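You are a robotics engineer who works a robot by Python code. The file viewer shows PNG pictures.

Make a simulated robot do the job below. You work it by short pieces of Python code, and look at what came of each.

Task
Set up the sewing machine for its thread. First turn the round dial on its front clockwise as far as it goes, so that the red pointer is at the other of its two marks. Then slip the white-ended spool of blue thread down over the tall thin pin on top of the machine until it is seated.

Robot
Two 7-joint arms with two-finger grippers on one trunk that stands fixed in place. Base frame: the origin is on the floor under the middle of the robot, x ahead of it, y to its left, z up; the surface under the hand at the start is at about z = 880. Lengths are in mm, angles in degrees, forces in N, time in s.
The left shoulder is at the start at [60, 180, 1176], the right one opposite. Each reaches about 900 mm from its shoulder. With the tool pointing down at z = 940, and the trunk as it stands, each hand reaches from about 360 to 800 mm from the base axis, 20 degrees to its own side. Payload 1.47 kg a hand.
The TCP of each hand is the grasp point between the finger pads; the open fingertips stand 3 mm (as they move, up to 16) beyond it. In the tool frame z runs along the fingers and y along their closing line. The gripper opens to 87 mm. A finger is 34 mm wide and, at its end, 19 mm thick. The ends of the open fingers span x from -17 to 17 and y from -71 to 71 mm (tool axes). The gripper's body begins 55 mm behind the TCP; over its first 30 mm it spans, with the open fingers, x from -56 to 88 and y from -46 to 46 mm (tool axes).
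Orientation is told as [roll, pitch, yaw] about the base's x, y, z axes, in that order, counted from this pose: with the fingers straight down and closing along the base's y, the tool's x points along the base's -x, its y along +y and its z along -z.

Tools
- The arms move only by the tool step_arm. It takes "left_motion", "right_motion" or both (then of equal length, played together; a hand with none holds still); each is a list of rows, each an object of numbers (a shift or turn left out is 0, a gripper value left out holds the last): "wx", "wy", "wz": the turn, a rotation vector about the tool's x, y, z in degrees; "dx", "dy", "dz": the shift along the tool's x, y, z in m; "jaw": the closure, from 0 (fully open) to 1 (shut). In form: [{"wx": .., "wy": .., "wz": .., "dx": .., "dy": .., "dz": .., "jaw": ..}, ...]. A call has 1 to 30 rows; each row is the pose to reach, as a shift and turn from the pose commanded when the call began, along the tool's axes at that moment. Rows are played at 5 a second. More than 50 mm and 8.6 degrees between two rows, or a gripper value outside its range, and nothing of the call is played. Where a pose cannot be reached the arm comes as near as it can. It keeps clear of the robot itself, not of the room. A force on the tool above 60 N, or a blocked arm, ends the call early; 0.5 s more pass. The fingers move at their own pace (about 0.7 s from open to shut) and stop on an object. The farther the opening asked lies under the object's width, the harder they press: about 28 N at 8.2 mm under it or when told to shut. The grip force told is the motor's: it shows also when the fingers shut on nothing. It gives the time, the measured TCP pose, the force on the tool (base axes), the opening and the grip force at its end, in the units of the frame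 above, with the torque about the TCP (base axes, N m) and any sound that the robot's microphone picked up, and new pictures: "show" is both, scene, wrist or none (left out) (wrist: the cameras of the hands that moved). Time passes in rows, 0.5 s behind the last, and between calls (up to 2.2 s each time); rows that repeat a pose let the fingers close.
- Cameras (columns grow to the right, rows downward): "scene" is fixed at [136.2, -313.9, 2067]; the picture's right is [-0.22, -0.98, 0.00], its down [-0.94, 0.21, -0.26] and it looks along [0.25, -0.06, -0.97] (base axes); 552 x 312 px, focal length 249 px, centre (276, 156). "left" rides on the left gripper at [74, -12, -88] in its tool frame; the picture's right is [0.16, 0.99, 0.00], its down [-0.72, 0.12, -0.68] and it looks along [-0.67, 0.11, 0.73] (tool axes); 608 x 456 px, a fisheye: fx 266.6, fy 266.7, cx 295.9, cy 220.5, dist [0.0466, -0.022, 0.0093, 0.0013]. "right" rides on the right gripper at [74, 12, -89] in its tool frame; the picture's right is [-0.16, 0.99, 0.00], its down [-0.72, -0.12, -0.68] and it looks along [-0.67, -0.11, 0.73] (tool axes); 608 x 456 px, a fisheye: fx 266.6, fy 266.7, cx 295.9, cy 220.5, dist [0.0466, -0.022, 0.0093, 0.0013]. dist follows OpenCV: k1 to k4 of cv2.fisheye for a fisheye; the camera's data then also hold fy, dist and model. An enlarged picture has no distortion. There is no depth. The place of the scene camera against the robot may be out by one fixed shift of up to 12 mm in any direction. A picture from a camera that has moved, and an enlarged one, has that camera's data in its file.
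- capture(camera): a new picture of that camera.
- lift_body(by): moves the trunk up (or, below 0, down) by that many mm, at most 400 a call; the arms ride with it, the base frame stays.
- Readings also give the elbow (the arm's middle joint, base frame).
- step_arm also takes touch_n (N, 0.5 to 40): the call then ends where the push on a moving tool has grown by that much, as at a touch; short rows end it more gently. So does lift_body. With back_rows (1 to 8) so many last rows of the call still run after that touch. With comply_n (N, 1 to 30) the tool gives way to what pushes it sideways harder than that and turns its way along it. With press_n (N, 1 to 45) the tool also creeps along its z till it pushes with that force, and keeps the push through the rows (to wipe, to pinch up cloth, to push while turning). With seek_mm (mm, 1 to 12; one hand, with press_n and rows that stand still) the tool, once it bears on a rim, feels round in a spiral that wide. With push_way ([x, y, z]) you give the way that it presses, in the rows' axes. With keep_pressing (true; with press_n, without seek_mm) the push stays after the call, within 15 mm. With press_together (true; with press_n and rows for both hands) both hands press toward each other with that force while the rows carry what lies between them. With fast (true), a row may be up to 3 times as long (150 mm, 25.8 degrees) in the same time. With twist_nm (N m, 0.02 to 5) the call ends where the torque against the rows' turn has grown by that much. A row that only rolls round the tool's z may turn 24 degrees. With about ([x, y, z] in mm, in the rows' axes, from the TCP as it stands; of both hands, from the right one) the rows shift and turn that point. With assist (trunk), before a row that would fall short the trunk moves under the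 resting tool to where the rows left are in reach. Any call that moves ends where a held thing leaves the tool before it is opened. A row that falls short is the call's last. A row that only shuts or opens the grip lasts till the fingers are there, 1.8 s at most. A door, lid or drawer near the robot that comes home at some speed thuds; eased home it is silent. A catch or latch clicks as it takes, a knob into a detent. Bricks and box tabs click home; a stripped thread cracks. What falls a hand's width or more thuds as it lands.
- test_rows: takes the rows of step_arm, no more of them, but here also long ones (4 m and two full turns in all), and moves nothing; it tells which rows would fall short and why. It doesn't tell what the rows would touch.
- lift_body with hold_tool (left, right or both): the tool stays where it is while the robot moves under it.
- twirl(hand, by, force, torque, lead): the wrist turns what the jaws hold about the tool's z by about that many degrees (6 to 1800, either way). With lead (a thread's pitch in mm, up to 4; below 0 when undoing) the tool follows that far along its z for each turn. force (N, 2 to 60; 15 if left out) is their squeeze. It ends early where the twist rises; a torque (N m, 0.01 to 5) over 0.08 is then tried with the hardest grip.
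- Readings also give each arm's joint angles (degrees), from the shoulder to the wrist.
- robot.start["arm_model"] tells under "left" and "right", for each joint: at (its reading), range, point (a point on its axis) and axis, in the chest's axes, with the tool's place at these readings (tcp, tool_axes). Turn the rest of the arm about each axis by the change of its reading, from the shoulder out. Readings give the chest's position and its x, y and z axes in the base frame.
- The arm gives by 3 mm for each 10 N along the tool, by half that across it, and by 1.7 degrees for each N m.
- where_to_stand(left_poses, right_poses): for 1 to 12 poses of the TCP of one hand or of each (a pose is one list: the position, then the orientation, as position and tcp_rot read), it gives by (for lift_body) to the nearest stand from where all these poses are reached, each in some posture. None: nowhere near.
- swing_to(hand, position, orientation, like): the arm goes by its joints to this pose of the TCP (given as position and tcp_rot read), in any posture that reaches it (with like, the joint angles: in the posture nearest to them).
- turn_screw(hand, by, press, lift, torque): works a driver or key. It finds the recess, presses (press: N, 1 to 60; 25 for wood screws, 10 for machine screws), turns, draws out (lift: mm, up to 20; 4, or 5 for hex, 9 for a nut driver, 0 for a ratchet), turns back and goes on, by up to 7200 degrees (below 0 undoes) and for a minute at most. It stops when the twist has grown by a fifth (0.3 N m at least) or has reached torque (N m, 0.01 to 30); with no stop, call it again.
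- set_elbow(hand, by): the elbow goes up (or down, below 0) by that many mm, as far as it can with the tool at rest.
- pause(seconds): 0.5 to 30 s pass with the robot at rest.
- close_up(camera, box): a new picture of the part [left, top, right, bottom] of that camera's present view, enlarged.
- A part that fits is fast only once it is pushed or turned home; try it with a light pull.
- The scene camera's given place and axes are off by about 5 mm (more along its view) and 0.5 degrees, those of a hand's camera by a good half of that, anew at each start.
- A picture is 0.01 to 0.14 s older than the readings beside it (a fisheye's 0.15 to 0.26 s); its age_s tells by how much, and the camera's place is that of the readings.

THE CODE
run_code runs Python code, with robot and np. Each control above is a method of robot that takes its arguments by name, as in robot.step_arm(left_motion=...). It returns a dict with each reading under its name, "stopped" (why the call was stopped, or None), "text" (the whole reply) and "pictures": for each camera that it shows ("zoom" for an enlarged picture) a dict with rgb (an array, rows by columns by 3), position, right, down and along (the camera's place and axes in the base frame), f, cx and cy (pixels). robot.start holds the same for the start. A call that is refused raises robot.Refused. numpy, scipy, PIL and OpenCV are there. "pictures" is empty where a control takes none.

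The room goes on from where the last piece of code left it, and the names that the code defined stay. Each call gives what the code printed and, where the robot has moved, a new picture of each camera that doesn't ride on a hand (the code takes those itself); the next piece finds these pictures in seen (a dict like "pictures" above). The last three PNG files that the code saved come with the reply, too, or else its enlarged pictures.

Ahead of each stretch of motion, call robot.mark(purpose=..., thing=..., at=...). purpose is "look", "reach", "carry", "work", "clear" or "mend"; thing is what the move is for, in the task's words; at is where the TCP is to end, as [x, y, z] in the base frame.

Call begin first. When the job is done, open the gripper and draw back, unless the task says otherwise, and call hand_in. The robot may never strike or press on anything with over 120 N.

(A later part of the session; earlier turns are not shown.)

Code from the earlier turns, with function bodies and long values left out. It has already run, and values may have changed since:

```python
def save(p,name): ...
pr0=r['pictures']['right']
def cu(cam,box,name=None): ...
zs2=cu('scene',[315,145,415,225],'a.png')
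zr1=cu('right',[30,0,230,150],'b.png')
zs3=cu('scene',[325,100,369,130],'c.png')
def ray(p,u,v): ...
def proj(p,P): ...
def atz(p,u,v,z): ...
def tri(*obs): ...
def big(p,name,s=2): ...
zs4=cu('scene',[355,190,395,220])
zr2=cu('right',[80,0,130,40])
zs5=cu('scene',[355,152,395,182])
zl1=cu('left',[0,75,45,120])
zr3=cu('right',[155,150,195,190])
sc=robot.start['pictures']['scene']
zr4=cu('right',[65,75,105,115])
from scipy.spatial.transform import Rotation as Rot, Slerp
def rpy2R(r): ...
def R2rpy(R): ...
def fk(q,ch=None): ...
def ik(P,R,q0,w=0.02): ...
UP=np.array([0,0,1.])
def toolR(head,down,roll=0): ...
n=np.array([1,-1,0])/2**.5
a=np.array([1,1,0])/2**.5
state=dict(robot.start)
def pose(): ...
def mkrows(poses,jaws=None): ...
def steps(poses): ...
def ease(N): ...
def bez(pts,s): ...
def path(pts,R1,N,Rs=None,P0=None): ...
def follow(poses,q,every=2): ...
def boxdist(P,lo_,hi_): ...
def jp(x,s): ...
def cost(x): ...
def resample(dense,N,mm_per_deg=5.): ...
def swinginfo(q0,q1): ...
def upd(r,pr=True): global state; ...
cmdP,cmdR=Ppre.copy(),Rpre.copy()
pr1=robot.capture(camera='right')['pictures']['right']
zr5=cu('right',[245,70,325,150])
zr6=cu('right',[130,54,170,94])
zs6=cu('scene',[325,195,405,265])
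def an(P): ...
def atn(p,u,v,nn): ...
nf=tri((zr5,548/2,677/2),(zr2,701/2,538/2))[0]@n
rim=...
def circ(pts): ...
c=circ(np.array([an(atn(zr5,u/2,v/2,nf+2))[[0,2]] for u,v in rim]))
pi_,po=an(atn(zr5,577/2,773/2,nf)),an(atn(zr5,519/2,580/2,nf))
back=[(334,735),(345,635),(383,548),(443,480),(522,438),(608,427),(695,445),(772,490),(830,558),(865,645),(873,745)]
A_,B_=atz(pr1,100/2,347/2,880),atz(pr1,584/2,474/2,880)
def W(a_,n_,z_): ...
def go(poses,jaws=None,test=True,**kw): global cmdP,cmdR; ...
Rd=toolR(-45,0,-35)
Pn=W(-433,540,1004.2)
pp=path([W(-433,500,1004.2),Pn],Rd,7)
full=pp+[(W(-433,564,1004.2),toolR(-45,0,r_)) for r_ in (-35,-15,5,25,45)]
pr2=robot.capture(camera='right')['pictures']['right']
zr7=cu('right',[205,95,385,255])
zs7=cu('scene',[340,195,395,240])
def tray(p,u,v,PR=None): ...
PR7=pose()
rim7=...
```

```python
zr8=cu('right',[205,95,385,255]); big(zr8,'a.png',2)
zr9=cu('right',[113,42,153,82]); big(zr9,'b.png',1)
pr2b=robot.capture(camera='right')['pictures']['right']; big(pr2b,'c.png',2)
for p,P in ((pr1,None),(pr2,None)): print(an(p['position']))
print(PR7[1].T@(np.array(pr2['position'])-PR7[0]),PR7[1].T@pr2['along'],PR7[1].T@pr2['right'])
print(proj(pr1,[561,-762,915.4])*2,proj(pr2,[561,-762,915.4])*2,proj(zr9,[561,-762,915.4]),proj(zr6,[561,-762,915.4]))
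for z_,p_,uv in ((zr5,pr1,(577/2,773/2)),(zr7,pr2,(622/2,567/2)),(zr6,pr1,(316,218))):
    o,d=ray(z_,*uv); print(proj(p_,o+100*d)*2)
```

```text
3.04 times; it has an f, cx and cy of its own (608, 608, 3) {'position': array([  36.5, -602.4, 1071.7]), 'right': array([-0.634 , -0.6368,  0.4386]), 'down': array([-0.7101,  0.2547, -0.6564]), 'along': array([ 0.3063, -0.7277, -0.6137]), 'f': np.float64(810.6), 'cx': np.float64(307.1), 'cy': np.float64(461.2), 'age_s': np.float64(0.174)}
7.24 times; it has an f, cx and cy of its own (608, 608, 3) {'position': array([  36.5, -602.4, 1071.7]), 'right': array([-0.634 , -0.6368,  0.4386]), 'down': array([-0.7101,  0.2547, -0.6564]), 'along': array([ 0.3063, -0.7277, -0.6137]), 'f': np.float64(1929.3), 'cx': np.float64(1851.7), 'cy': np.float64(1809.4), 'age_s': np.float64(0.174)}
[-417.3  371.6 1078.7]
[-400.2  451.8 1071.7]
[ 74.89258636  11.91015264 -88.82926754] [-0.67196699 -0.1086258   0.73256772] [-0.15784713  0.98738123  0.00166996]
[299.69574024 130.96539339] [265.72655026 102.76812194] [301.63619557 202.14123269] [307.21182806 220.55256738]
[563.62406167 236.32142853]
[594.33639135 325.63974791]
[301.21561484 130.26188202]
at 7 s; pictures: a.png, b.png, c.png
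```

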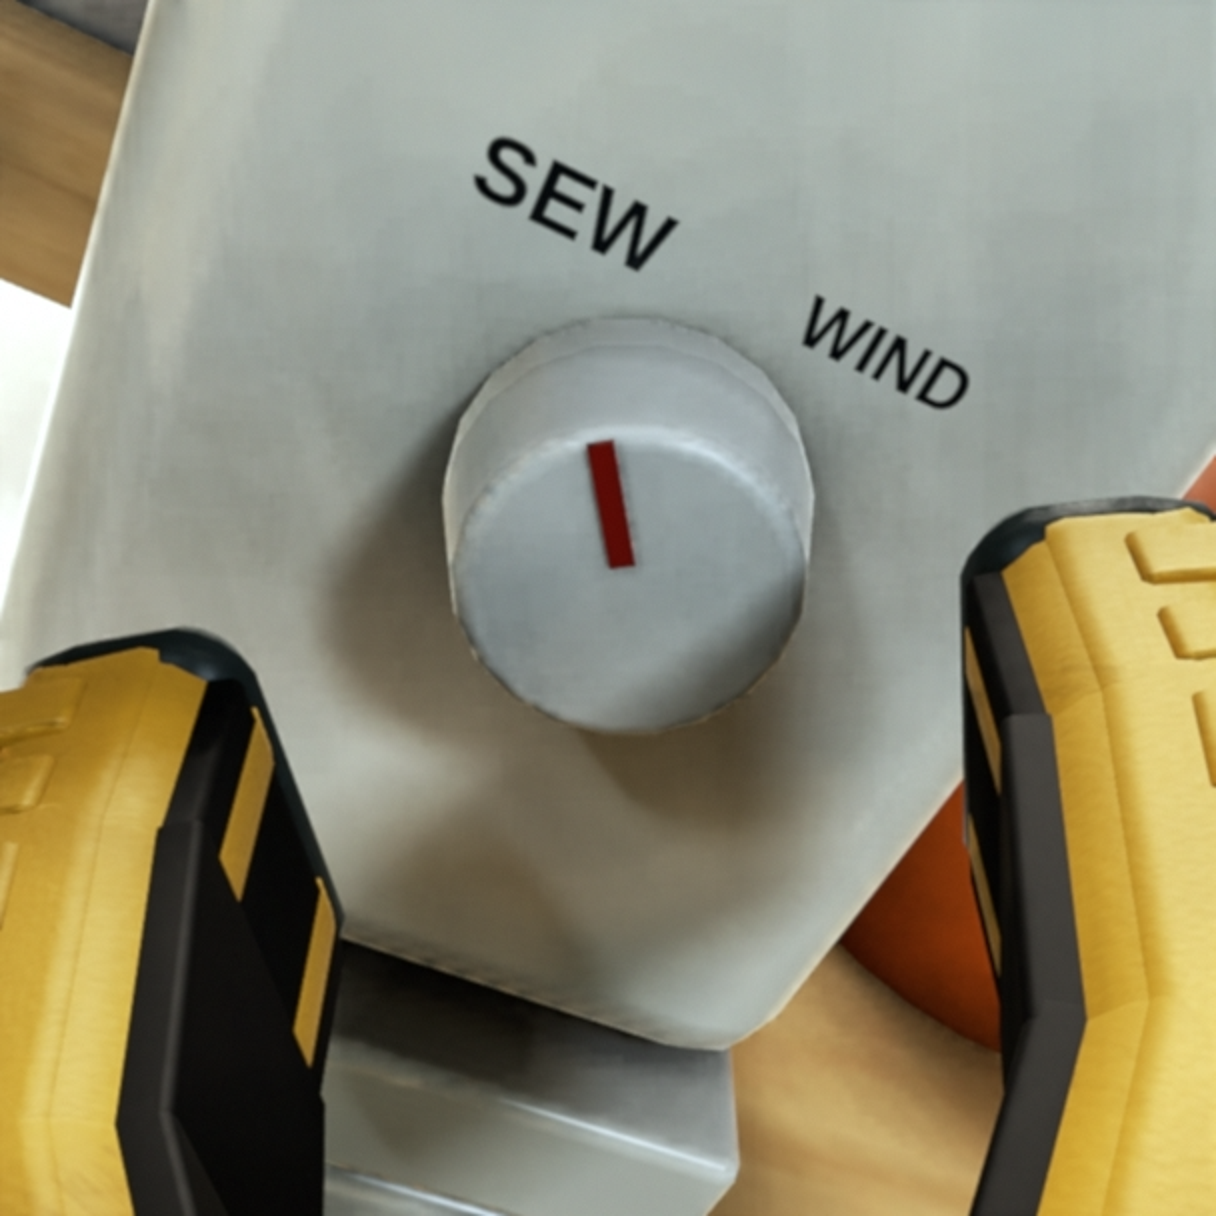

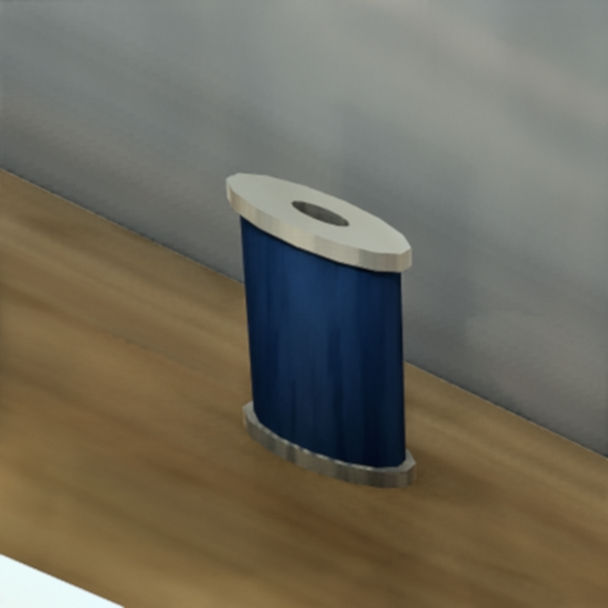

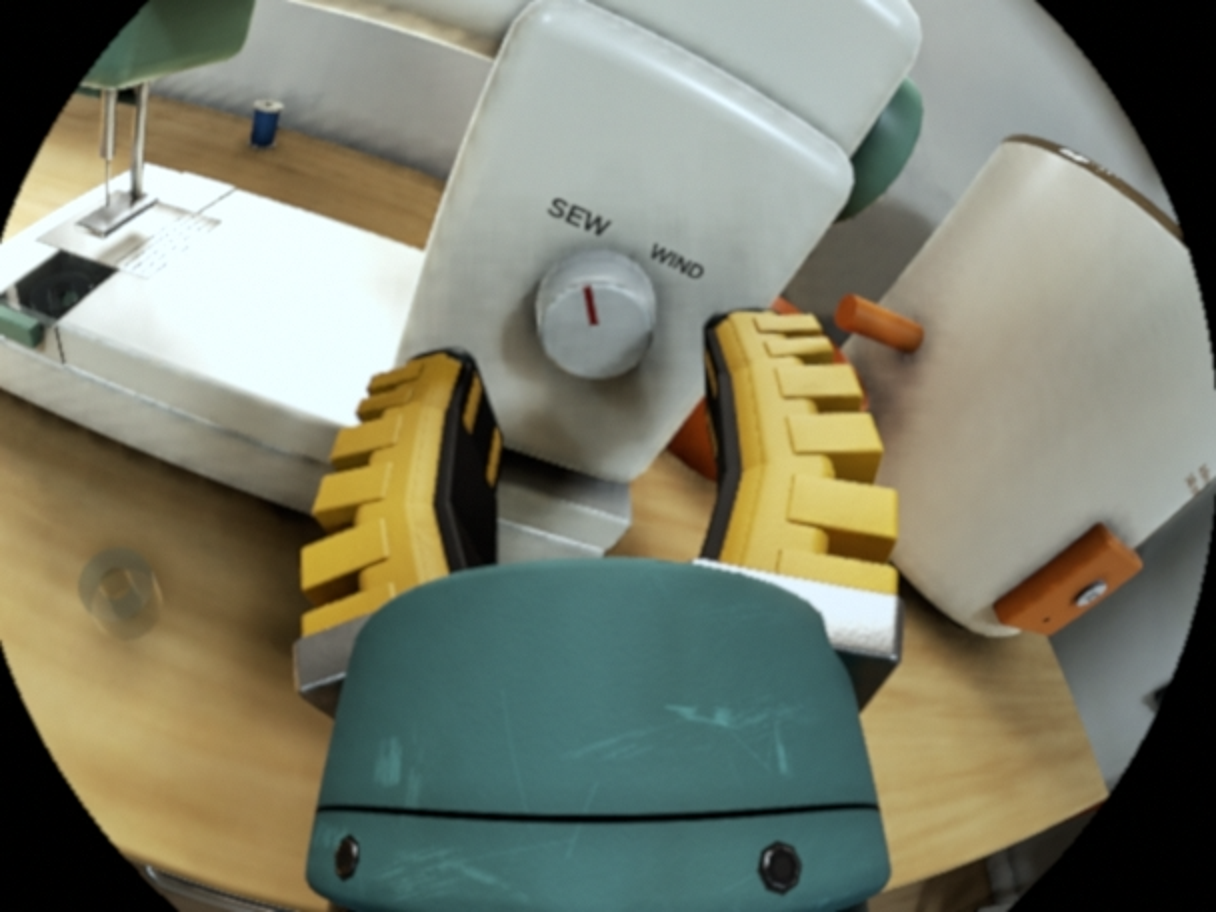

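```python
r=upd(robot.pause(seconds=0.5))
zr10=cu('right',[205,95,385,255]); big(zr10,'a.png',2)
def redends(p):
    im=np.asarray(p['rgb']).astype(float); m=(im[...,0]>60)&(im[...,1]<0.45*im[...,0])&(im[...,2]<0.45*im[...,0])
    from scipy import ndimage as ni
    l,k=ni.label(m); best=None
    for i in range(1,k+1):
        v,u=np.nonzero(l==i)
        if len(u)<60: continue
        X=np.c_[u,v]+.5;c=X.mean(0);U,S,Vt=np.linalg.svd(X-c,full_matrices=False);L=S[0]/len(u)**.5*3**.5
        d=np.linalg.norm(c-np.array(im.shape[1::-1])/2)
        if best is None or d<best[0]: best=(d,c,c+L*Vt[0],c-L*Vt[0])
    return [x.round(2) for x in best[1:]]
print(redends(zr7),redends(zr10),an(pose()[0]))
```

```text
stopped: None
clock: 7.0
right_position: [75.3, -688.3, 1003.3]
right_tcp_rot: [89.7, 54.9, -135.3]
right_contact_force: [0.1, -0.8, -0.2]
right_mean force: [0.42, 0.27, 0.26]
right_torque: [-0.02, 0.0, 0.01]
right_finger_gap: 49.2
right_grasp_force: 3.9
right_joint angles: [-25.5, -63.9, -116.0, 117.7, 99.1, 47.6, -45.0]
right_elbow: [-229.3, -393.2, 1252.1]
trunk travel left (down, up): [-175.0, 55.0]
chest position: [30.6, -0.4, 1175.5]
3.04 times; it has an f, cx and cy of its own (608, 608, 3) {'position': array([  36.2, -602. , 1071.8]), 'right': array([-0.6343, -0.6368,  0.4382]), 'down': array([-0.7102,  0.256 , -0.6559]), 'along': array([ 0.3055, -0.7273, -0.6146]), 'f': np.float64(810.6), 'cx': np.float64(307.1), 'cy': np.float64(461.2), 'age_s': np.float64(0.184)}
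[array([305.45, 252.32]), array([310.91, 282.33]), array([300.  , 222.31])] [array([302.11, 258.1 ]), array([307.55, 288.47]), array([296.67, 227.74])] [-433.5  539.9 1003.3]
at 7 s; pictures: scene, a.png
```

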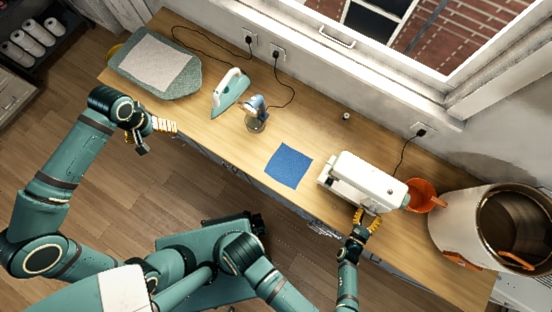

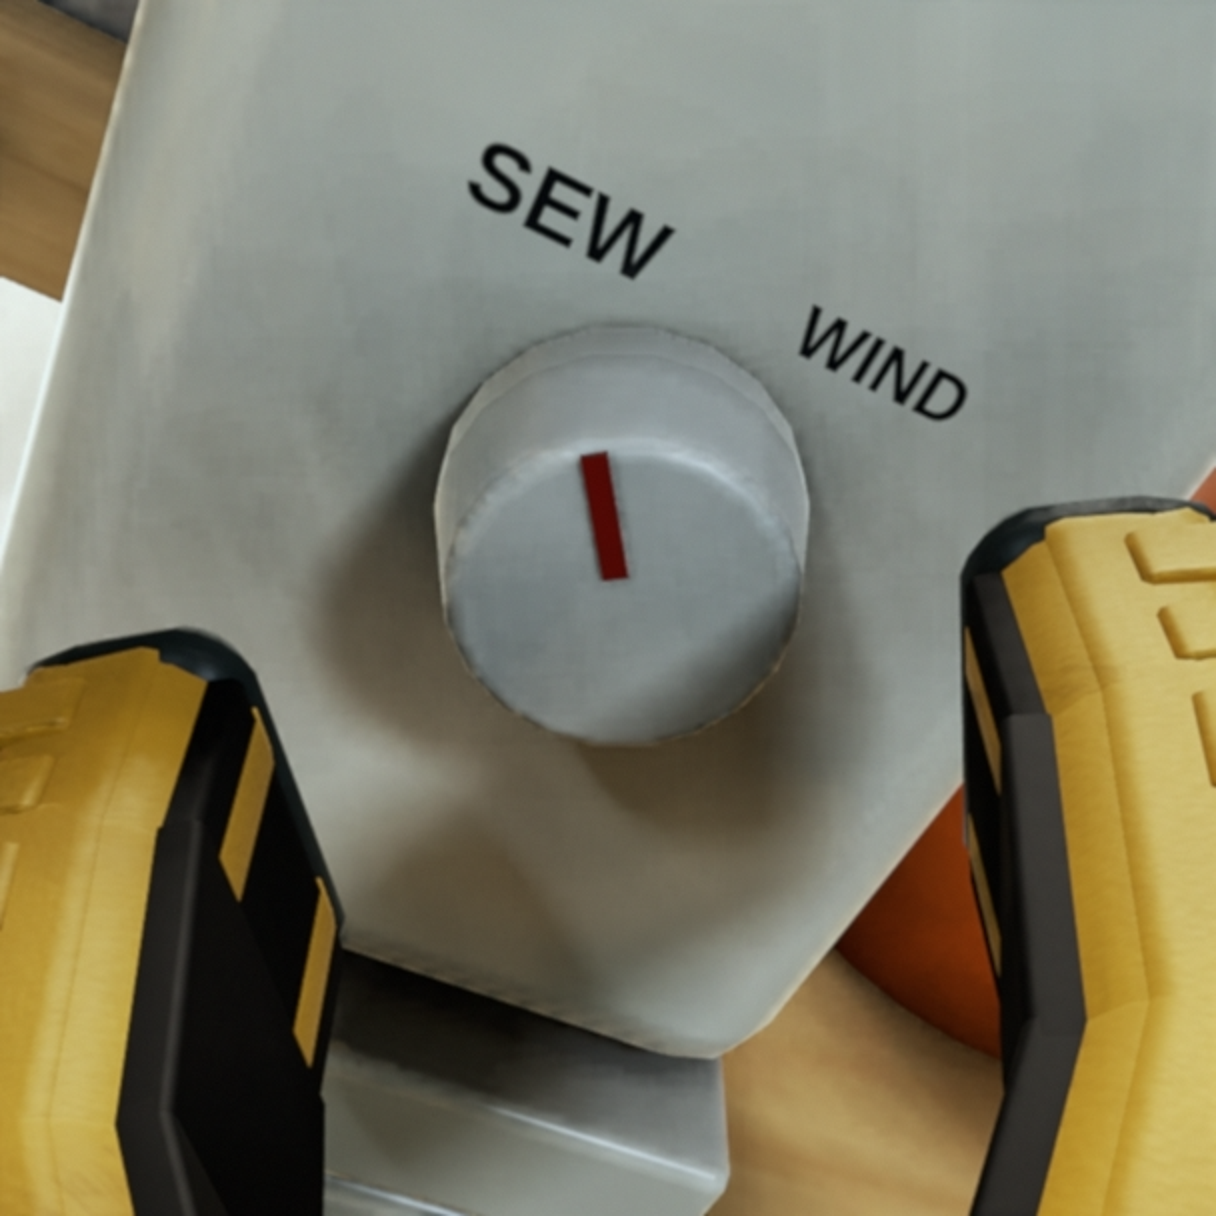

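```python
for nm,o1,o2,o3 in [('ptr in',(zr5,577/2,773/2),(zr2,698/2,522/2),(zr10,307.55,289)),('ptr out',(zr5,519/2,580/2),(zr2,705/2,554/2),(zr10,296.7,227)),('WIND W tl',(zr5,829/2,364/2),(zr2,527/2,598/2),(zr10,813/2,305/2)),('SEW W tr',(zr5,617/2,275/2),(zr2,637/2,671/2),(zr10,675/2,229/2))]:
    print(nm,[(an(P),e) for P,e in (tri(o1,o3),tri(o2,o3))])
c7=np.array([305.45,252.32])*2;c10=np.array([302.11,258.1])*2
rim10=[(np.array(q)-c7)*1.011+c10 for q in rim7]
for nn in (563,564,565,566,567): print(nn,circ(np.array([an(atn(zr10,u/2,v/2,nn))[[0,2]] for u,v in rim10])))
# scene offset from the gripper: pad top corners
Pt,Rt=pose()
for t_,uv in (((12,-28.5,11),(497,208)),((12,28.5,11),(686,289)),((16,-24,-35),(440,335)),((16,24,-35),(600,415))):
    X=Pt+Rt@np.array(t_); print(an(X),an(atz(zs7,uv[0]/2,uv[1]/2,X[2]))-an(X))
for z in (1006,1010,1012): print(an(atz(zs4,488/2,428/2,z)))
```

```text
ptr in [(array([-432.1,  575.4, 1003.5]), [1.1, 1.1]), (array([-428. ,  562.4, 1010.5]), [1.7, 1.7])]
ptr out [(array([-425.7,  577.2, 1012.4]), [1.1, 1.1]), (array([-422.1,  563.4, 1018.7]), [1.8, 1.8])]
WIND W tl [(array([-440.5,  592.5, 1025.9]), [1.5, 1.5]), (array([-436.5,  581.2, 1030.3]), [1.3, 1.3])]
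SEW W tr [(array([-427.2,  596.4, 1025.3]), [1.4, 1.4]), (array([-423.2,  580.6, 1030.6]), [1.8, 1.8])]
563 (array([-431.1 , 1009.48]), np.float64(14.45), np.float64(0.12))
564 (array([-431.38, 1008.92]), np.float64(14.58), np.float64(0.13))
565 (array([-431.67, 1008.37]), np.float64(14.71), np.float64(0.14))
566 (array([-431.93, 1007.8 ]), np.float64(14.83), np.float64(0.13))
567 (array([-432.21, 1007.25]), np.float64(14.96), np.float64(0.14))
[-403.2  551.   996.7] [-7.3  5.7  0. ]
[-449.9  551.  1029.5] [-9.2  7.5  0. ]
[-404.6  505.  1002.7] [-7.1  8.1  0. ]
[-443.9  505.  1030.3] [-9.9  8.   0. ]
[-438.6  571.4 1006. ]
[-437.5  570.4 1010. ]
[-436.9  569.9 1012. ]
at 7 s; pictures: none, as the robot has not moved
```

```python
Pg=W(-431.2,562.5,1008.9)
robot.mark(purpose='reach',thing='round dial',at=Pg.round().tolist())
pp=path([W(-431.2,550,1008.9),Pg],Rd,4)+[(Pg,Rd)]
r=go(pp,[.45,.45,.45,.5,.74])
print(an(pose()[0]),pose()[1].T@np.array(state['right_contact_force']))
zr11=cu('right',[205,115,385,275]); big(zr11,'a.png',2)
zs8=cu('scene',[345,195,395,230]); big(zs8,'b.png',2)
```

```text
stopped: None
clock: 8.9
right_position: [92.7, -701.8, 1009.1]
right_tcp_rot: [89.7, 54.9, -135.1]
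right_contact_force: [0.3, 2.9, 0.0]
right_torque: [-0.01, -0.01, 0.04]
right_finger_gap: 25.4
right_grasp_force: 11.6
right_joint angles: [-28.0, -63.6, -114.7, 116.4, 101.9, 46.2, -46.1]
right_elbow: [-217.3, -404.3, 1251.0]
right joints allow a turn about the tool's z of: [220.0, -130.0]
trunk travel left (down, up): [-175.0, 55.0]
chest position: [30.6, -0.2, 1175.5]
[-430.7  561.8 1009.1] [ 1.29924133 -1.85825495 -1.83271942]
3.11 times; it has an f, cx and cy of its own (608, 608, 3) {'position': array([  54.4, -615.9, 1076.8]), 'right': array([-0.6327, -0.638 ,  0.4391]), 'down': array([-0.7111,  0.254 , -0.6556]), 'along': array([ 0.3068, -0.7271, -0.6143]), 'f': np.float64(829.1), 'cx': np.float64(307.1), 'cy': np.float64(393.3), 'age_s': np.float64(0.174)}
8.91 times; it has an f, cx and cy of its own (312, 552, 3) {'position': array([ 136.2, -313.9, 2067. ]), 'right': array([-0.2162, -0.9764,  0.    ]), 'down': array([-0.9439,  0.209 , -0.2557]), 'along': array([ 0.2496, -0.0553, -0.9668]), 'f': np.float64(2217.7), 'cx': np.float64(-561.9), 'cy': np.float64(-347.7), 'age_s': np.float64(0.02)}
at 9 s; pictures: scene, a.png, b.png
```

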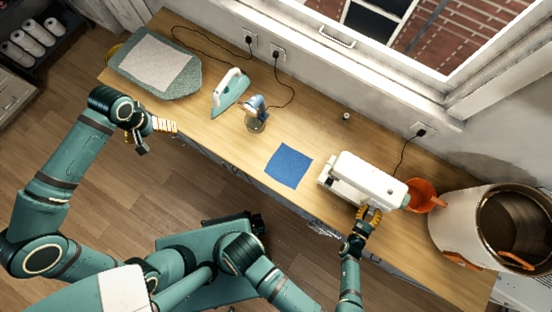

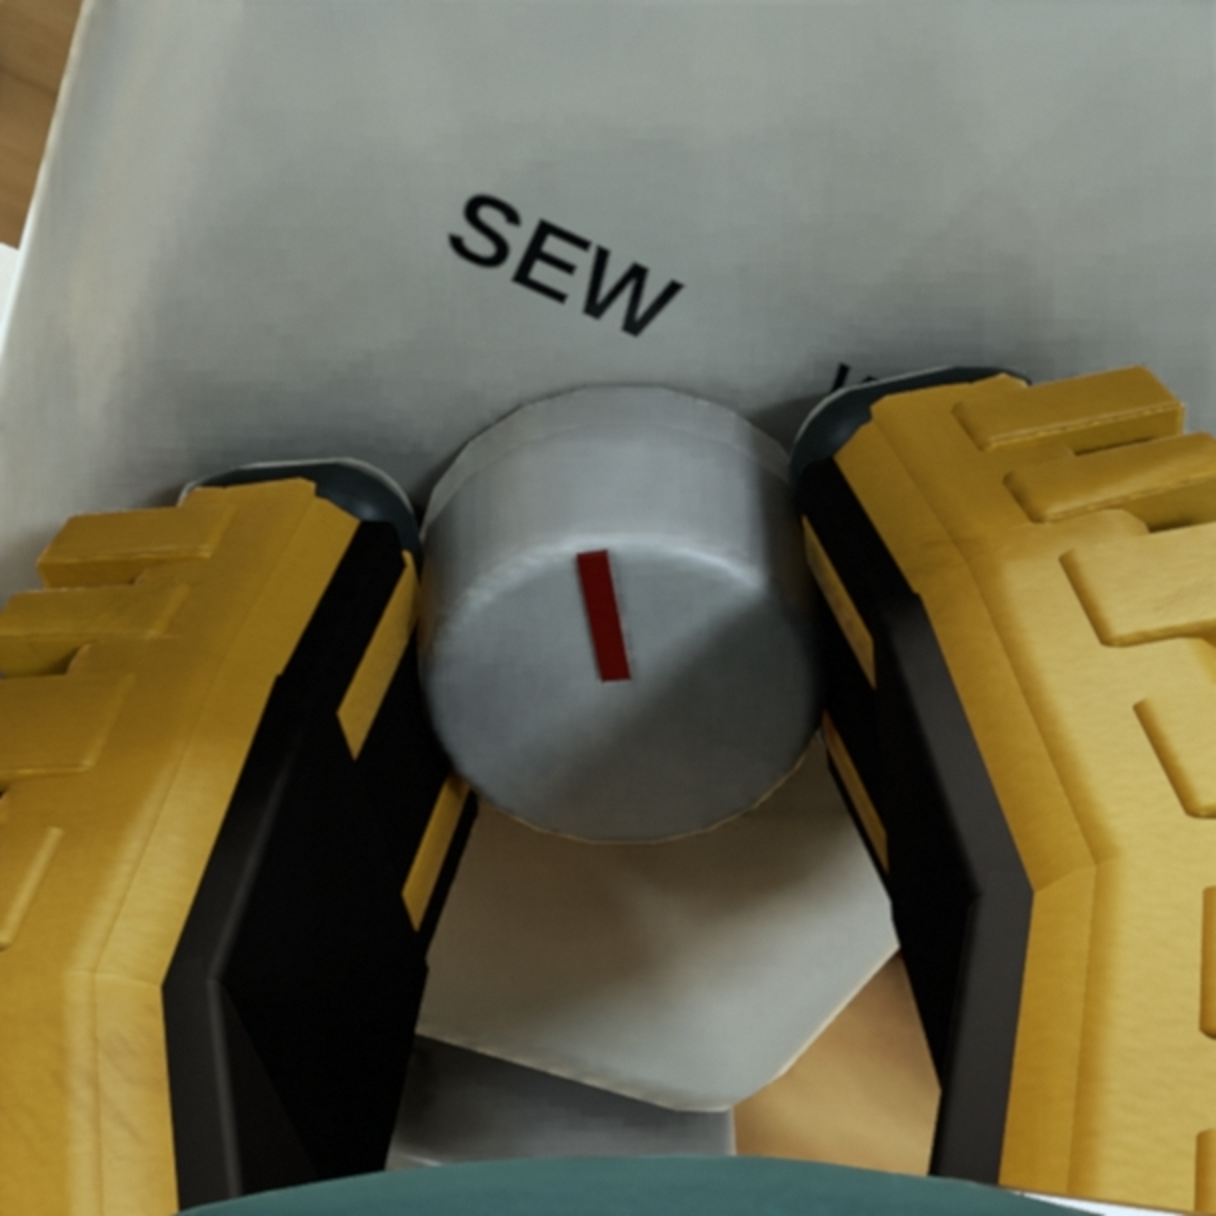

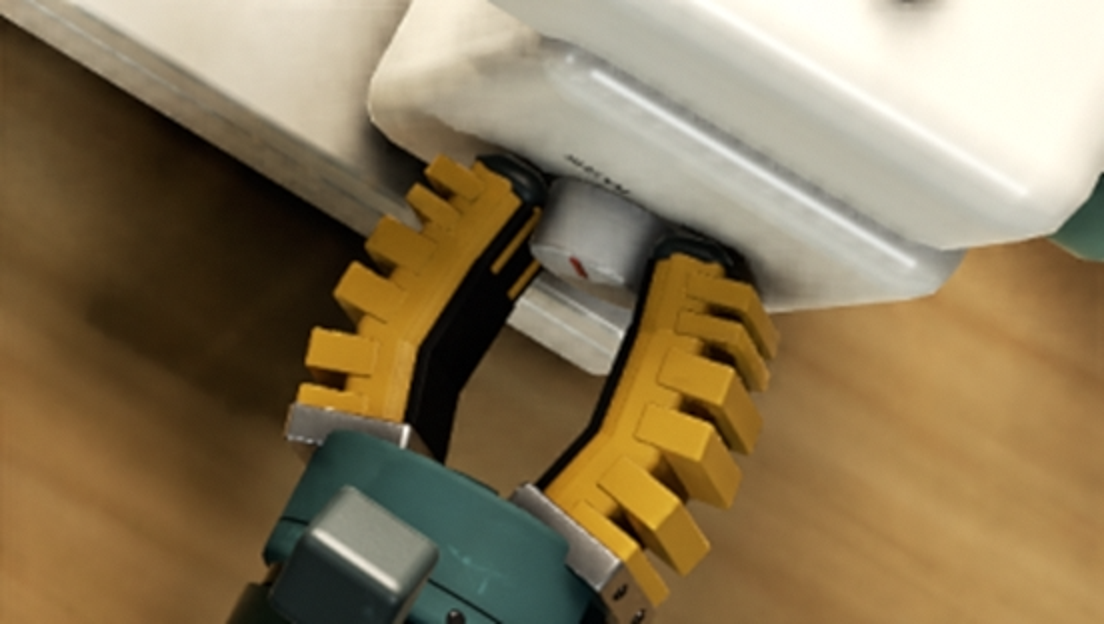

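```python
robot.mark(purpose='work',thing='round dial',at=Pg.round().tolist())
angs=[2,8,16,24,32,40,48,55,61,65,68,70,72,74,76,78,80]
pp=[(Pg,toolR(-45,0,-35+x)) for x in angs]
r=go(pp,.78,twist_nm=0.25)
print(an(pose()[0]),pose()[1].T@np.array(state['right_contact_force']),pose()[1].T@np.array(state['right_torque']),Rot.from_matrix(Rd.T@pose()[1]).as_rotvec(degrees=True))
zr12=cu('right',[205,115,385,275]); big(zr12,'a.png',2)
zs9=cu('scene',[345,195,395,230]); big(zs9,'b.png',2)
def ptrang(p):
    c,e1,e2=redends(p); A_,B_=[an(atn(p,*e,563.3)) for e in (e1,e2)]
    A_,B_=[atn(p,*e,563.3) for e in (e1,e2)]
    d=B_-A_; d=d if d[2]>0 else -d
    return round(np.degrees(np.arctan2(-d@a,d[2])),1)
print(ptrang(zr10),ptrang(zr12))
```

```text
stopped: stopped in row 16 (right hand): the torque grew by the amount asked; the commanded pose is now the measured one
clock: 12.4
right_position: [94.0, -701.4, 1009.9]
right_tcp_rot: [-90.4, 51.5, 44.9]
right_contact_force: [0.9, 3.2, 0.9]
right_torque: [-0.01, 0.03, 0.03]
right_finger_gap: 23.0
right_grasp_force: 14.2
right_joint angles: [-25.5, -69.5, -109.5, 116.4, 99.2, 40.0, 25.8]
right_elbow: [-238.1, -389.2, 1221.1]
right joints allow a turn about the tool's z of: [150.0, -210.0]
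trunk travel left (down, up): [-175.0, 55.0]
chest position: [30.7, -0.2, 1175.5]
heard: click
stopped in row 16 (right hand): the torque grew by the amount asked; the commanded pose is now the measured one
[-429.5  562.4 1009.9] [-1.09863861 -2.83824753 -1.6116278 ] [ 0.0147053  -0.02990145 -0.02810085] [ 0.23642933  0.25983672 73.49957066]
3.11 times; it has an f, cx and cy of its own (608, 608, 3) {'position': array([  -9. , -678.6, 1059.8]), 'right': array([-0.4725, -0.4824, -0.7375]), 'down': array([-0.101 ,  0.8611, -0.4984]), 'along': array([ 0.8755, -0.161 , -0.4556]), 'f': np.float64(829.1), 'cx': np.float64(307.1), 'cy': np.float64(393.3), 'age_s': np.float64(0.187)}
8.91 times; it has an f, cx and cy of its own (312, 552, 3) {'position': array([ 136.2, -313.9, 2067. ]), 'right': array([-0.2162, -0.9764,  0.    ]), 'down': array([-0.9439,  0.209 , -0.2557]), 'along': array([ 0.2496, -0.0553, -0.9668]), 'f': np.float64(2217.7), 'cx': np.float64(-561.9), 'cy': np.float64(-347.7), 'age_s': np.float64(0.033)}
-34.9 33.3
at 12 s; pictures: scene, a.png, b.png
```

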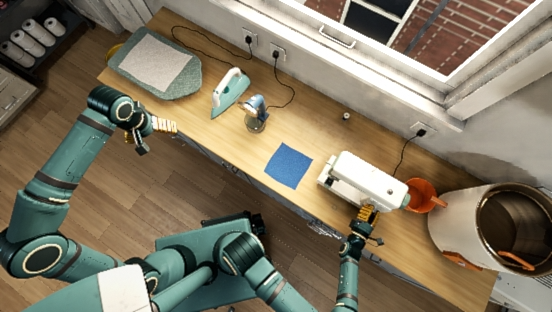

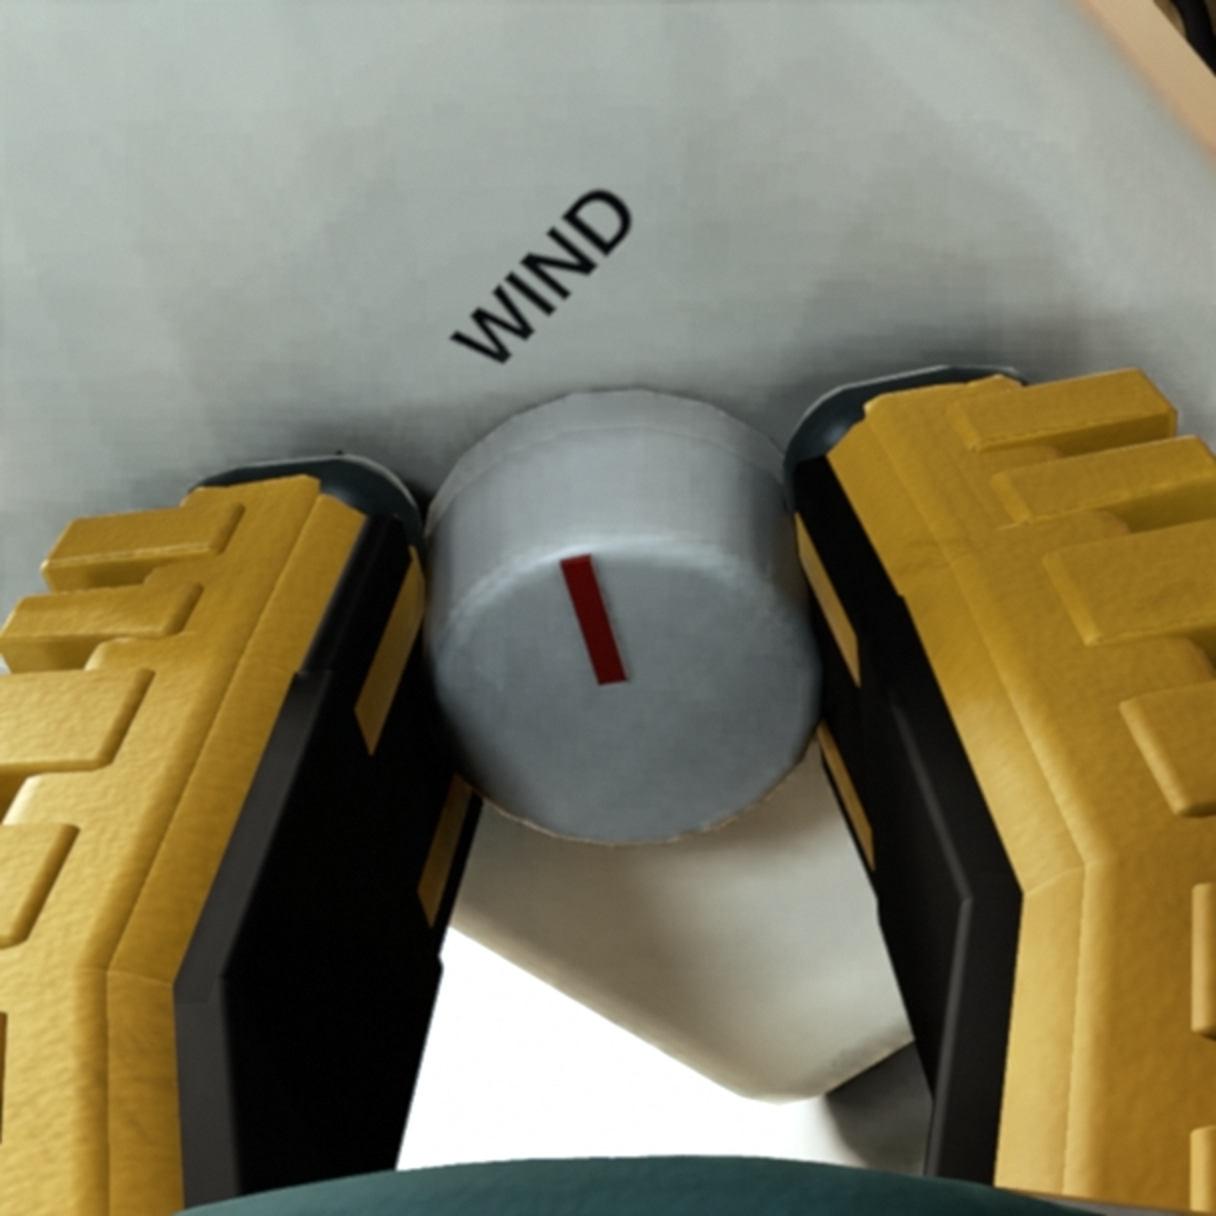

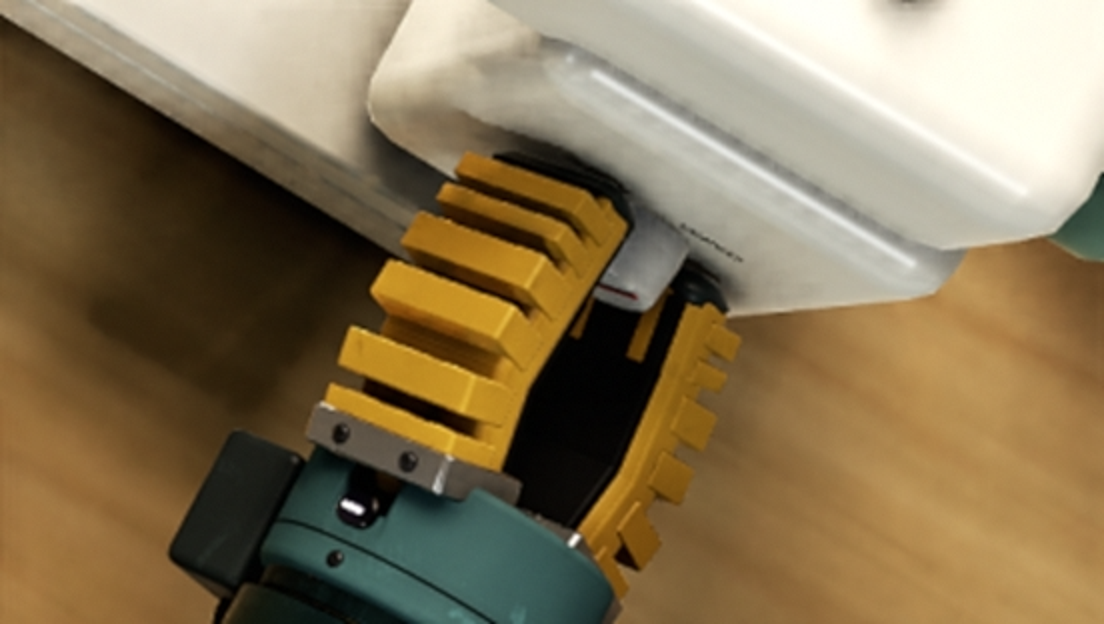

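```python
def fixs(p):
    q=dict(p); q['position']=np.array(p['position'])+W(8.4,-7.3,0); return q
def T(*o):
    P,e=tri(*o); return an(P),e
print('pin top',T((fixs(zs5),596/2,345/2),(zr4,275,340)),'base',T((fixs(zs5),492/2,403/2),(zr4,453,295)))
print('head corner back',T((fixs(zs2),190,28),(zr1,494,555)),'front',T((fixs(zs2),147,105),(zr1,527,478)))
print('lever',T((fixs(zs2),125,68),(zr1,556,520)))
print('sill corner',T((fixs(sc),1385/3,393/3),(pr0,7,177)))
print('socket',T((fixs(sc),1265/3,398/3),(pr0,65,156)))
print('lamp',T((fixs(sc),770/3,300/3),(pr0,322,215)),T((fixs(sc),742/3,328/3),(pr0,348,209)))
print('wall',an(atz(fixs(zs3),160,0,880)),an(atz(zr3,0,272,880)))
print('spool',T((fixs(zs3),273,160),(zr3,308.5,346),(zl1,127,516.5),(zr9,321,214)),an(atz(fixs(zs3),251,194,880)),an(atz(zr3,352,283,880)))
mlo,mhi=np.array([-520,575,870]),np.array([-185,725,1130])
qn=np.array(state['right_joint angles'])
S=W(-143,933,880)
def armclear(q):
    P,R,pts=fk(q); L=np.array([pts[3]+(pts[5]-pts[3])*s for s in np.linspace(0,1,12)]+[pts[4]+(pts[5]-pts[4])*s for s in np.linspace(0,1,8)]); return boxdist(L,mlo,mhi).min().round()
for head in (-50,-60,-70):
    R=toolR(head,50);print(head)
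    for q0 in ([20,50,-70,60,130,30,90.],[35,50,-30,60,150,25,40.],[-100,-50,-140,60,100,25,40.],[-130,-50,-147,60,150,25,40.],[45,50,0,60,0,-25,150.],[45,50,0,60,0,25,-150.]):
        q,e=ik(S+UP*29,R,np.array(q0));print('  ',q.round(),round(e,1),'el',an(fk(q)[2][3]),'wr',an(fk(q)[2][5]),armclear(q))
```

```text
pin top (array([-328.5,  667.2, 1176. ]), [1.1, 1.1]) base (array([-328.5,  667.1, 1127. ]), [0.6, 0.6])
head corner back (array([-197.5,  676.5, 1122.2]), [0.3, 0.3]) front (array([-209.7,  606.1, 1030.7]), [5.0, 5.0])
lever (array([-168.2,  646.6,  990.4]), [0.6, 0.6])
sill corner (array([-530.3,  966.8, 1183.3]), [0.2, 0.2])
socket (array([-465.1,  993.6, 1004.5]), [1.7, 1.7])
lamp (array([ 237. ,  718.2, 1045.9]), [7.8, 7.8]) (array([ 226.6,  632.5, 1111.5]), [3.0, 3.0])
wall [ -50.  1000.8  880. ] [-236.5  996.   880. ]
spool (array([-143.8,  932.7,  916.9]), [5.1, 2.8, 5.8, 3.0]) [-139.1  932.6  880. ] [-140.4  931.4  880. ]
-50
   [ 24.  77. -75.  57.  99.  33. 131.] 0.0 el [   1.8  525.7 1181.5] wr [-132.3  809.7 1056.3] 84.0
   [ 47.  58.  -6.  56. 151. -11.  23.] 0.0 el [-128.7  527.3 1242.1] wr [-132.2  809.7 1056.4] 53.0
   [-115.  -62. -145.   56.   92.  -26.   52.] 0.0 el [-201.8  515.4 1207.4] wr [-132.3  809.8 1056.3] 12.0
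   [-115.  -62. -145.   56.   92.  -26.   52.] 0.0 el [-201.7  515.4 1207.3] wr [-132.3  809.8 1056.4] 12.0
   [ 41.  60. -21.  56.  14.  10. 170.] 0.0 el [-100.4  529.5 1242.8] wr [-132.3  809.7 1056.3] 62.0
   [  45.   58.  -11.   56.  -17.   10. -166.] 0.0 el [-120.4  528.1 1242.9] wr [-132.3  809.7 1056.3] 56.0
-60
   [ 22.  82. -83.  55.  93.  32. 152.] 0.0 el [  19.9  520.7 1163.3] wr [-111.1  813.4 1056.3] 104.0
   [ 39.  60. -20.  55. 155. -13.  37.] 0.0 el [ -90.   530.4 1239.9] wr [-111.   813.5 1056.3] 81.0
   [-117.  -63. -145.   55.   85.  -33.   66.] 0.0 el [-189.3  519.6 1204.1] wr [-111.   813.5 1056.3] 26.0
   [-117.  -63. -145.   55.   85.  -33.   66.] 0.0 el [-189.3  519.6 1204. ] wr [-111.   813.5 1056.4] 26.0
   [ 29.  66. -45.  55.  41.  15. 170.] 0.1 el [ -40.4  529.9 1226.4] wr [-111.1  813.4 1056.3] 94.0
   [  37.   61.  -25.   55.  -13.   12. -152.] 0.0 el [ -80.7  530.6 1238.9] wr [-111.1  813.5 1056.4] 83.0
-70
   [ 37.  63. -24.  52. 146. -19.  57.] 0.0 el [ -73.4  531.8 1230.8] wr [ -90.7  820.8 1056.3] 100.0
   [ 34.  64. -30.  52. 158. -18.  50.] 0.0 el [ -61.4  531.5 1228.7] wr [ -90.7  820.8 1056.3] 104.0
   [-120.  -65. -145.   52.   82.  -41.   76.] 0.0 el [-173.4  524.5 1196.6] wr [ -90.8  820.9 1056.3] 38.0
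   [-120.  -65. -145.   52.   82.  -41.   76.] 0.0 el [-173.4  524.5 1196.5] wr [ -90.8  820.9 1056.4] 38.0
   [ 61.  65.  37.  52.  81. -42.  76.] 0.0 el [-176.1  524.  1193.8] wr [ -90.7  820.8 1056.3] 35.0
   [  32.   65.  -35.   52.  -12.   17. -137.] 0.0 el [ -52.2  531.1 1226.3] wr [ -90.8  820.8 1056.4] 106.0
at 12 s; pictures: none, as the robot has not moved
```

```python
S=W(-141,932,880)
HP=np.array([[0,45,12],[0,-45,12],[105,12,-95],[-56,0,-70],[0,0,-192]],float)
def swing2(q0,q1,show=False):
    Q=[q0+(q1-q0)*s for s in np.linspace(0,1,21)]
    if show:
        for q in Q[::2]:
            P,R,pts=fk(q);print('     ',an(P),an(R[:,2]*10)/10,'el',an(pts[3]))
    return swinginfo(q0,q1),'arm',min(armclear(q) for q in Q),'maxn',max(((fk(q)[0]+HP@fk(q)[1].T)@n).max() for q in Q).round()
Rs=toolR(-58,50); Ps_pre=S+UP*29-Rs[:,2]*70
for mid,Rm in [(W(-425,505,1025),toolR(-45,3,28)),(W(-350,490,1100),toolR(-45,20,15)),(W(-270,520,1170),toolR(-45,30,10)),(W(-200,530,1150),toolR(-45,40,5)),(W(-130,560,1100),toolR(-45,45,5))]:
    pp=path([W(-430,470,1010),mid],Rm,14);q=qn.copy()
    for P,R in pp: q,e=ik(P,R,q,0.05)
    print(an(mid),q.round(),round(e,1),robot.test_rows(right_motion=mkrows(pp))['text'])
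    for q0 in ([20,60,-85,70,110,25,110.],[25,50,-60,70,110,10,110.]):
        q1,e=ik(Ps_pre,Rs,np.array(q0)); print('   ',q1.round(),swing2(q,q1))
```

```text
[-425.  505. 1025.] [ -16.  -65. -110.  124.   97.   41.   19.] 0.0 every row is in reach
    [ 11.  71. -78.  75.  97.  30. 133.] ((array([ 37.,  29., 153.,  67.,  80.]), 'dev', np.float64(323.0), 'len', np.float64(944.0), 487), 'arm', np.float64(79.0), 'maxn', np.float64(910.0))
    [ 14.  63. -65.  75.  87.  21. 132.] ((array([ 30.,  28., 151.,  64.,  80.]), 'dev', np.float64(316.0), 'len', np.float64(924.0), 487), 'arm', np.float64(78.0), 'maxn', np.float64(909.0))
[-350.  490. 1100.] [  1. -37. -93. 142. 116.  36.  10.] 0.0 every row is in reach
    [ 11.  71. -78.  75.  97.  30. 133.] ((array([ 14.,  16., 159.,  18.,  62.]), 'dev', np.float64(193.0), 'len', np.float64(675.0), 475), 'arm', np.float64(63.0), 'maxn', np.float64(906.0))
    [ 14.  63. -65.  75.  87.  21. 132.] ((array([ 13.,  17., 159.,  10.,  61.]), 'dev', np.float64(180.0), 'len', np.float64(649.0), 475), 'arm', np.float64(61.0), 'maxn', np.float64(906.0))
[-270.  520. 1170.] [ 24. -31. -50. 145. 134.  16.  12.] 5.6 every row is in reach
    [ 11.  71. -78.  75.  97.  30. 133.] ((array([  0.,   0., 111.,   0.,  36.]), 'dev', np.float64(131.0), 'len', np.float64(538.0), 444), 'arm', np.float64(37.0), 'maxn', np.float64(906.0))
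    [ 14.  63. -65.  75.  87.  21. 132.] ((array([  0.,   0., 117.,   0.,  39.]), 'dev', np.float64(114.0), 'len', np.float64(518.0), 444), 'arm', np.float64(42.0), 'maxn', np.float64(906.0))
[-200.  530. 1150.] [ 36. -22. -27. 145. 156.   7.   1.] 16.7 right hand would fall short: row 11, 12, 13, 14 (row 11: joint 4 at its end (1 is at the shoulder); short by 20.0 mm and 2.0 degrees; the last pose is in reach with the trunk moved by -50.0 mm; with assist the robot looks for a place from which the rows are in reach)
    [ 11.  71. -78.  75.  97.  30. 133.] ((array([ 0.,  0., 63.,  0., 15.]), 'dev', np.float64(127.0), 'len', np.float64(494.0), 405), 'arm', np.float64(12.0), 'maxn', np.float64(906.0))
    [ 14.  63. -65.  75.  87.  21. 132.] ((array([ 0.,  0., 77.,  0., 21.]), 'dev', np.float64(102.0), 'len', np.float64(466.0), 405), 'arm', np.float64(22.0), 'maxn', np.float64(906.0))
[-130.  560. 1100.] [104. -12.  49. 145. 162.  16.  13.] 14.2 right hand would fall short: row 10, 11, 12, 13, 14 (row 10: joint 4 at its end (1 is at the shoulder); short by 10.0 mm and 1.0 degrees; the last pose is in reach with the trunk moved by -50.0 mm; with assist the robot looks for a place from which the rows are in reach)
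    [ 11.  71. -78.  75.  97.  30. 133.] ((array([0., 0., 0., 0., 0.]), 'dev', np.float64(180.0), 'len', np.float64(552.0), 347), 'arm', np.float64(0.0), 'maxn', np.float64(906.0))
    [ 14.  63. -65.  75.  87.  21. 132.] ((array([0., 6., 0., 0., 0.]), 'dev', np.float64(133.0), 'len', np.float64(489.0), 347), 'arm', np.float64(0.0), 'maxn', np.float64(906.0))
at 12 s; pictures: scene
```

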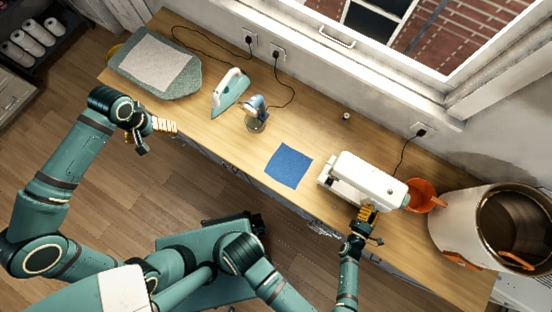

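```python
BOX=[(np.array([-520,598,1040]),np.array([-193,695,1129])),(np.array([-485,572,870]),np.array([-178,725,935])),(np.array([-485,562,870]),np.array([-380,715,1090])),(np.array([-260,595,930]),np.array([-165,695,1040])),(np.array([-333,662,1100]),np.array([-323,672,1178]))]
def mdist(X): return np.min([boxdist(X,*b) for b in BOX],axis=0)
def armclear(q):
    P,R,pts=fk(q); L=np.array([pts[3]+(pts[4]-pts[3])*s for s in np.linspace(0,1,4)]+[pts[4]+(pts[5]-pts[4])*s for s in np.linspace(0,1,12)]+[pts[5]+(P-pts[5])*s for s in (.2,.4,.6)]); return mdist(L).min().round()
def follow(poses,q,every=2):
    for i,(P,R) in enumerate(poses):
        q,e=ik(P,R,q,0.05); pts=fk(q)[2]
        if i%every==0 or i==len(poses)-1: print(i,an(P).round(),q.round(),round(e,1),'el',an(pts[3]).round(),'hand',mdist(P+HP@R.T).round(),'arm',armclear(q))
    return q
from scipy.interpolate import PchipInterpolator, CubicSpline
def spl(keys,N,mmdeg=5.):
    K=np.array(keys,float); d=np.r_[0,np.cumsum(np.linalg.norm(np.diff(K[:,:3],axis=0),axis=1))]
    f=PchipInterpolator(d,K); dense=[(W(*k[:3]),toolR(*k[3:])) for k in f(np.linspace(0,d[-1],150))]
    return resample(dense,N,mmdeg)
def key():
    z=cmdR[:,2];h=np.degrees(np.arctan2(z[1],z[0]));dn=np.degrees(-np.arcsin(z[2]))
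    return [cmdP@a,cmdP@n,cmdP[2],h,dn,Rot.from_matrix(toolR(h,dn).T@cmdR).as_rotvec(degrees=True)[2]]
keys=[key(),[-428,530,1012,-45,0,38],[-400,505,1070,-42,8,28],[-280,545,1185,-38,25,10],[-160,660,1200,-40,42,0],[-110,790,1110,-50,50,0],[*an(Ps_pre),-58,50,0]]
pp=spl(keys,24);print(steps(pp));follow(pp,qn,1);print(robot.test_rows(right_motion=mkrows(pp))['text'])
```

```text
(np.float64(38.68119310918503), np.float64(6.511912403749903))
0 [-429.  553. 1010.] [ -24.  -69. -110.  117.   99.   40.   26.] 0.0 el [-440.  101. 1225.] hand [  0.   0. 106.  78. 201.] arm 86.0
1 [-428.  532. 1012.] [ -21.  -69. -110.  120.   97.   41.   27.] 0.0 el [-435.   84. 1233.] hand [ 18.  18. 127. 100. 222.] arm 107.0
2 [-418.  513. 1034.] [ -16.  -64. -108.  125.   97.   40.   25.] 0.0 el [-424.   72. 1272.] hand [ 37.  36. 141. 121. 240.] arm 125.0
3 [-405.  506. 1062.] [ -12.  -57. -105.  129.   98.   38.   24.] 0.0 el [-406.   71. 1319.] hand [ 45.  46. 154. 133. 247.] arm 133.0
4 [-386.  506. 1090.] [ -7. -50. -99. 133. 101.  35.  23.] 0.0 el [-384.   78. 1364.] hand [ 45.  59. 167. 136. 247.] arm 132.0
5 [-364.  511. 1118.] [ -2. -44. -92. 136. 104.  33.  23.] 0.0 el [-358.   88. 1405.] hand [ 41.  75. 184. 136. 248.] arm 134.0
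6 [-340.  519. 1145.] [  4. -39. -83. 138. 107.  30.  24.] 0.0 el [-329.   95. 1437.] hand [ 50.  72. 193. 138. 252.] arm 143.0
7 [-313.  530. 1168.] [ 10. -36. -71. 139. 110.  25.  24.] 0.0 el [-304.   99. 1460.] hand [ 61.  74. 203. 147. 260.] arm 155.0
8 [-284.  543. 1184.] [ 15. -32. -60. 140. 115.  20.  24.] 0.0 el [-281.  109. 1478.] hand [ 60.  74. 209. 146. 265.] arm 152.0
9 [-253.  562. 1190.] [ 19. -27. -50. 140. 122.  16.  22.] 0.0 el [-255.  133. 1497.] hand [ 56.  67. 202. 133. 255.] arm 143.0
10 [-224.  585. 1194.] [ 24. -22. -39. 138. 129.  12.  20.] 0.0 el [-232.  161. 1510.] hand [ 56.  64. 199. 117. 243.] arm 132.0
11 [-198.  611. 1198.] [ 28. -17. -30. 134. 134.   7.  20.] 0.1 el [-212.  189. 1518.] hand [ 60.  75. 203. 100. 230.] arm 124.0
12 [-173.  640. 1200.] [ 32. -12. -21. 129. 137.   2.  21.] 0.1 el [-196.  219. 1521.] hand [ 63.  91. 212.  87. 220.] arm 122.0
13 [-153.  673. 1198.] [ 35.  -7. -14. 123. 137.  -4.  26.] 0.1 el [-184.  253. 1518.] hand [ 61. 105. 213.  84. 213.] arm 127.0
14 [-136.  704. 1184.] [ 34.  -1. -12. 117. 127.  -8.  39.] 0.2 el [-174.  290. 1510.] hand [ 52. 113. 203.  85. 201.] arm 123.0
15 [-123.  734. 1163.] [ 31.   6. -14. 112. 122. -10.  48.] 0.1 el [-161.  328. 1497.] hand [ 58. 126. 192.  85. 189.] arm 115.0
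16 [-114.  761. 1138.] [ 29.  12. -16. 107. 121. -11.  52.] 0.0 el [-145.  363. 1480.] hand [ 80. 145. 184.  87. 176.] arm 107.0
17 [-110.  789. 1111.] [ 29.  19. -17. 101. 121. -11.  56.] 0.0 el [-129.  396. 1460.] hand [105. 157. 180.  91. 160.] arm 106.0
18 [-110.  815. 1083.] [ 28.  25. -19.  96. 122. -10.  59.] 0.0 el [-115.  425. 1436.] hand [127. 169. 180.  95. 140.] arm 111.0
19 [-112.  838. 1052.] [ 29.  31. -20.  91. 122. -10.  61.] 0.0 el [-103.  451. 1409.] hand [144. 185. 185.  92. 124.] arm 114.0
20 [-116.  859. 1020.] [ 31.  37. -20.  85. 123.  -9.  62.] 0.0 el [ -96.  474. 1379.] hand [154. 198. 193. 101. 114.] arm 114.0
21 [-123.  875.  990.] [ 33.  43. -20.  80. 124.  -9.  63.] 0.0 el [ -94.  492. 1350.] hand [156. 199. 204. 112. 113.] arm 107.0
22 [-128.  885.  970.] [ 35.  46. -19.  76. 125.  -9.  63.] 0.0 el [ -94.  501. 1331.] hand [160. 201. 212. 114. 115.] arm 102.0
23 [-131.  888.  963.] [ 36.  47. -19.  75. 125.  -9.  63.] 0.0 el [ -95.  505. 1323.] hand [162. 202. 214. 112. 116.] arm 99.0
every row is in reach
at 12 s; pictures: scene
```

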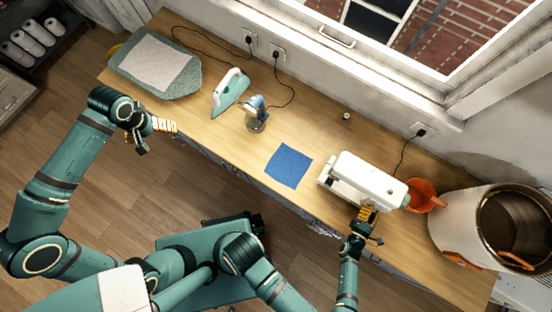

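```python
k=key();print(k)
Pb=W(-428,527,1012)
robot.mark(purpose='clear',thing='round dial',at=Pb.round().tolist())
R1=toolR(-45,0,k[5]+2.5);P0=cmdP.copy()
pp=[(P0,R1),(P0,R1),(P0+(Pb-P0)*.3,R1),(P0+(Pb-P0)*.75,toolR(-45,0,39)),(Pb,toolR(-45,0,36))]
r=go(pp,[.78,.4,.4,.4,.4])
zr13=cu('right',[205,85,385,245]); big(zr13,'a.png',1); print(ptrang(zr13))
```

```text
[np.float64(-429.4966588927089), np.float64(562.4327337557799), np.float64(1009.9), np.float64(-44.78695476639054), np.float64(-0.2490046157888791), np.float64(38.499319757708335)]
stopped: None
clock: 14.2
right_position: [68.8, -676.0, 1011.3]
right_tcp_rot: [-89.7, 54.2, 45.1]
right_contact_force: [0.1, 0.3, 0.2]
right_torque: [0.06, 0.0, 0.04]
right_finger_gap: 53.1
right_grasp_force: 3.7
right_joint angles: [-20.3, -68.9, -110.2, 120.2, 96.4, 41.3, 24.3]
right_elbow: [-252.6, -364.6, 1234.5]
right joints allow a turn about the tool's z of: [150.0, -200.0]
trunk travel left (down, up): [-175.0, 55.0]
chest position: [30.6, -0.3, 1175.5]
3.00 times; it has an f, cx and cy of its own (608, 608, 3) {'position': array([ -30.3, -650.5, 1064.7]), 'right': array([-0.5043, -0.4985, -0.7051]), 'down': array([-0.1139,  0.8478, -0.5179]), 'along': array([ 0.856 , -0.181 , -0.4843]), 'f': np.float64(800.6), 'cx': np.float64(307.0), 'cy': np.float64(494.8), 'age_s': np.float64(0.156)}
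35.1
at 14 s; pictures: scene, a.png
```

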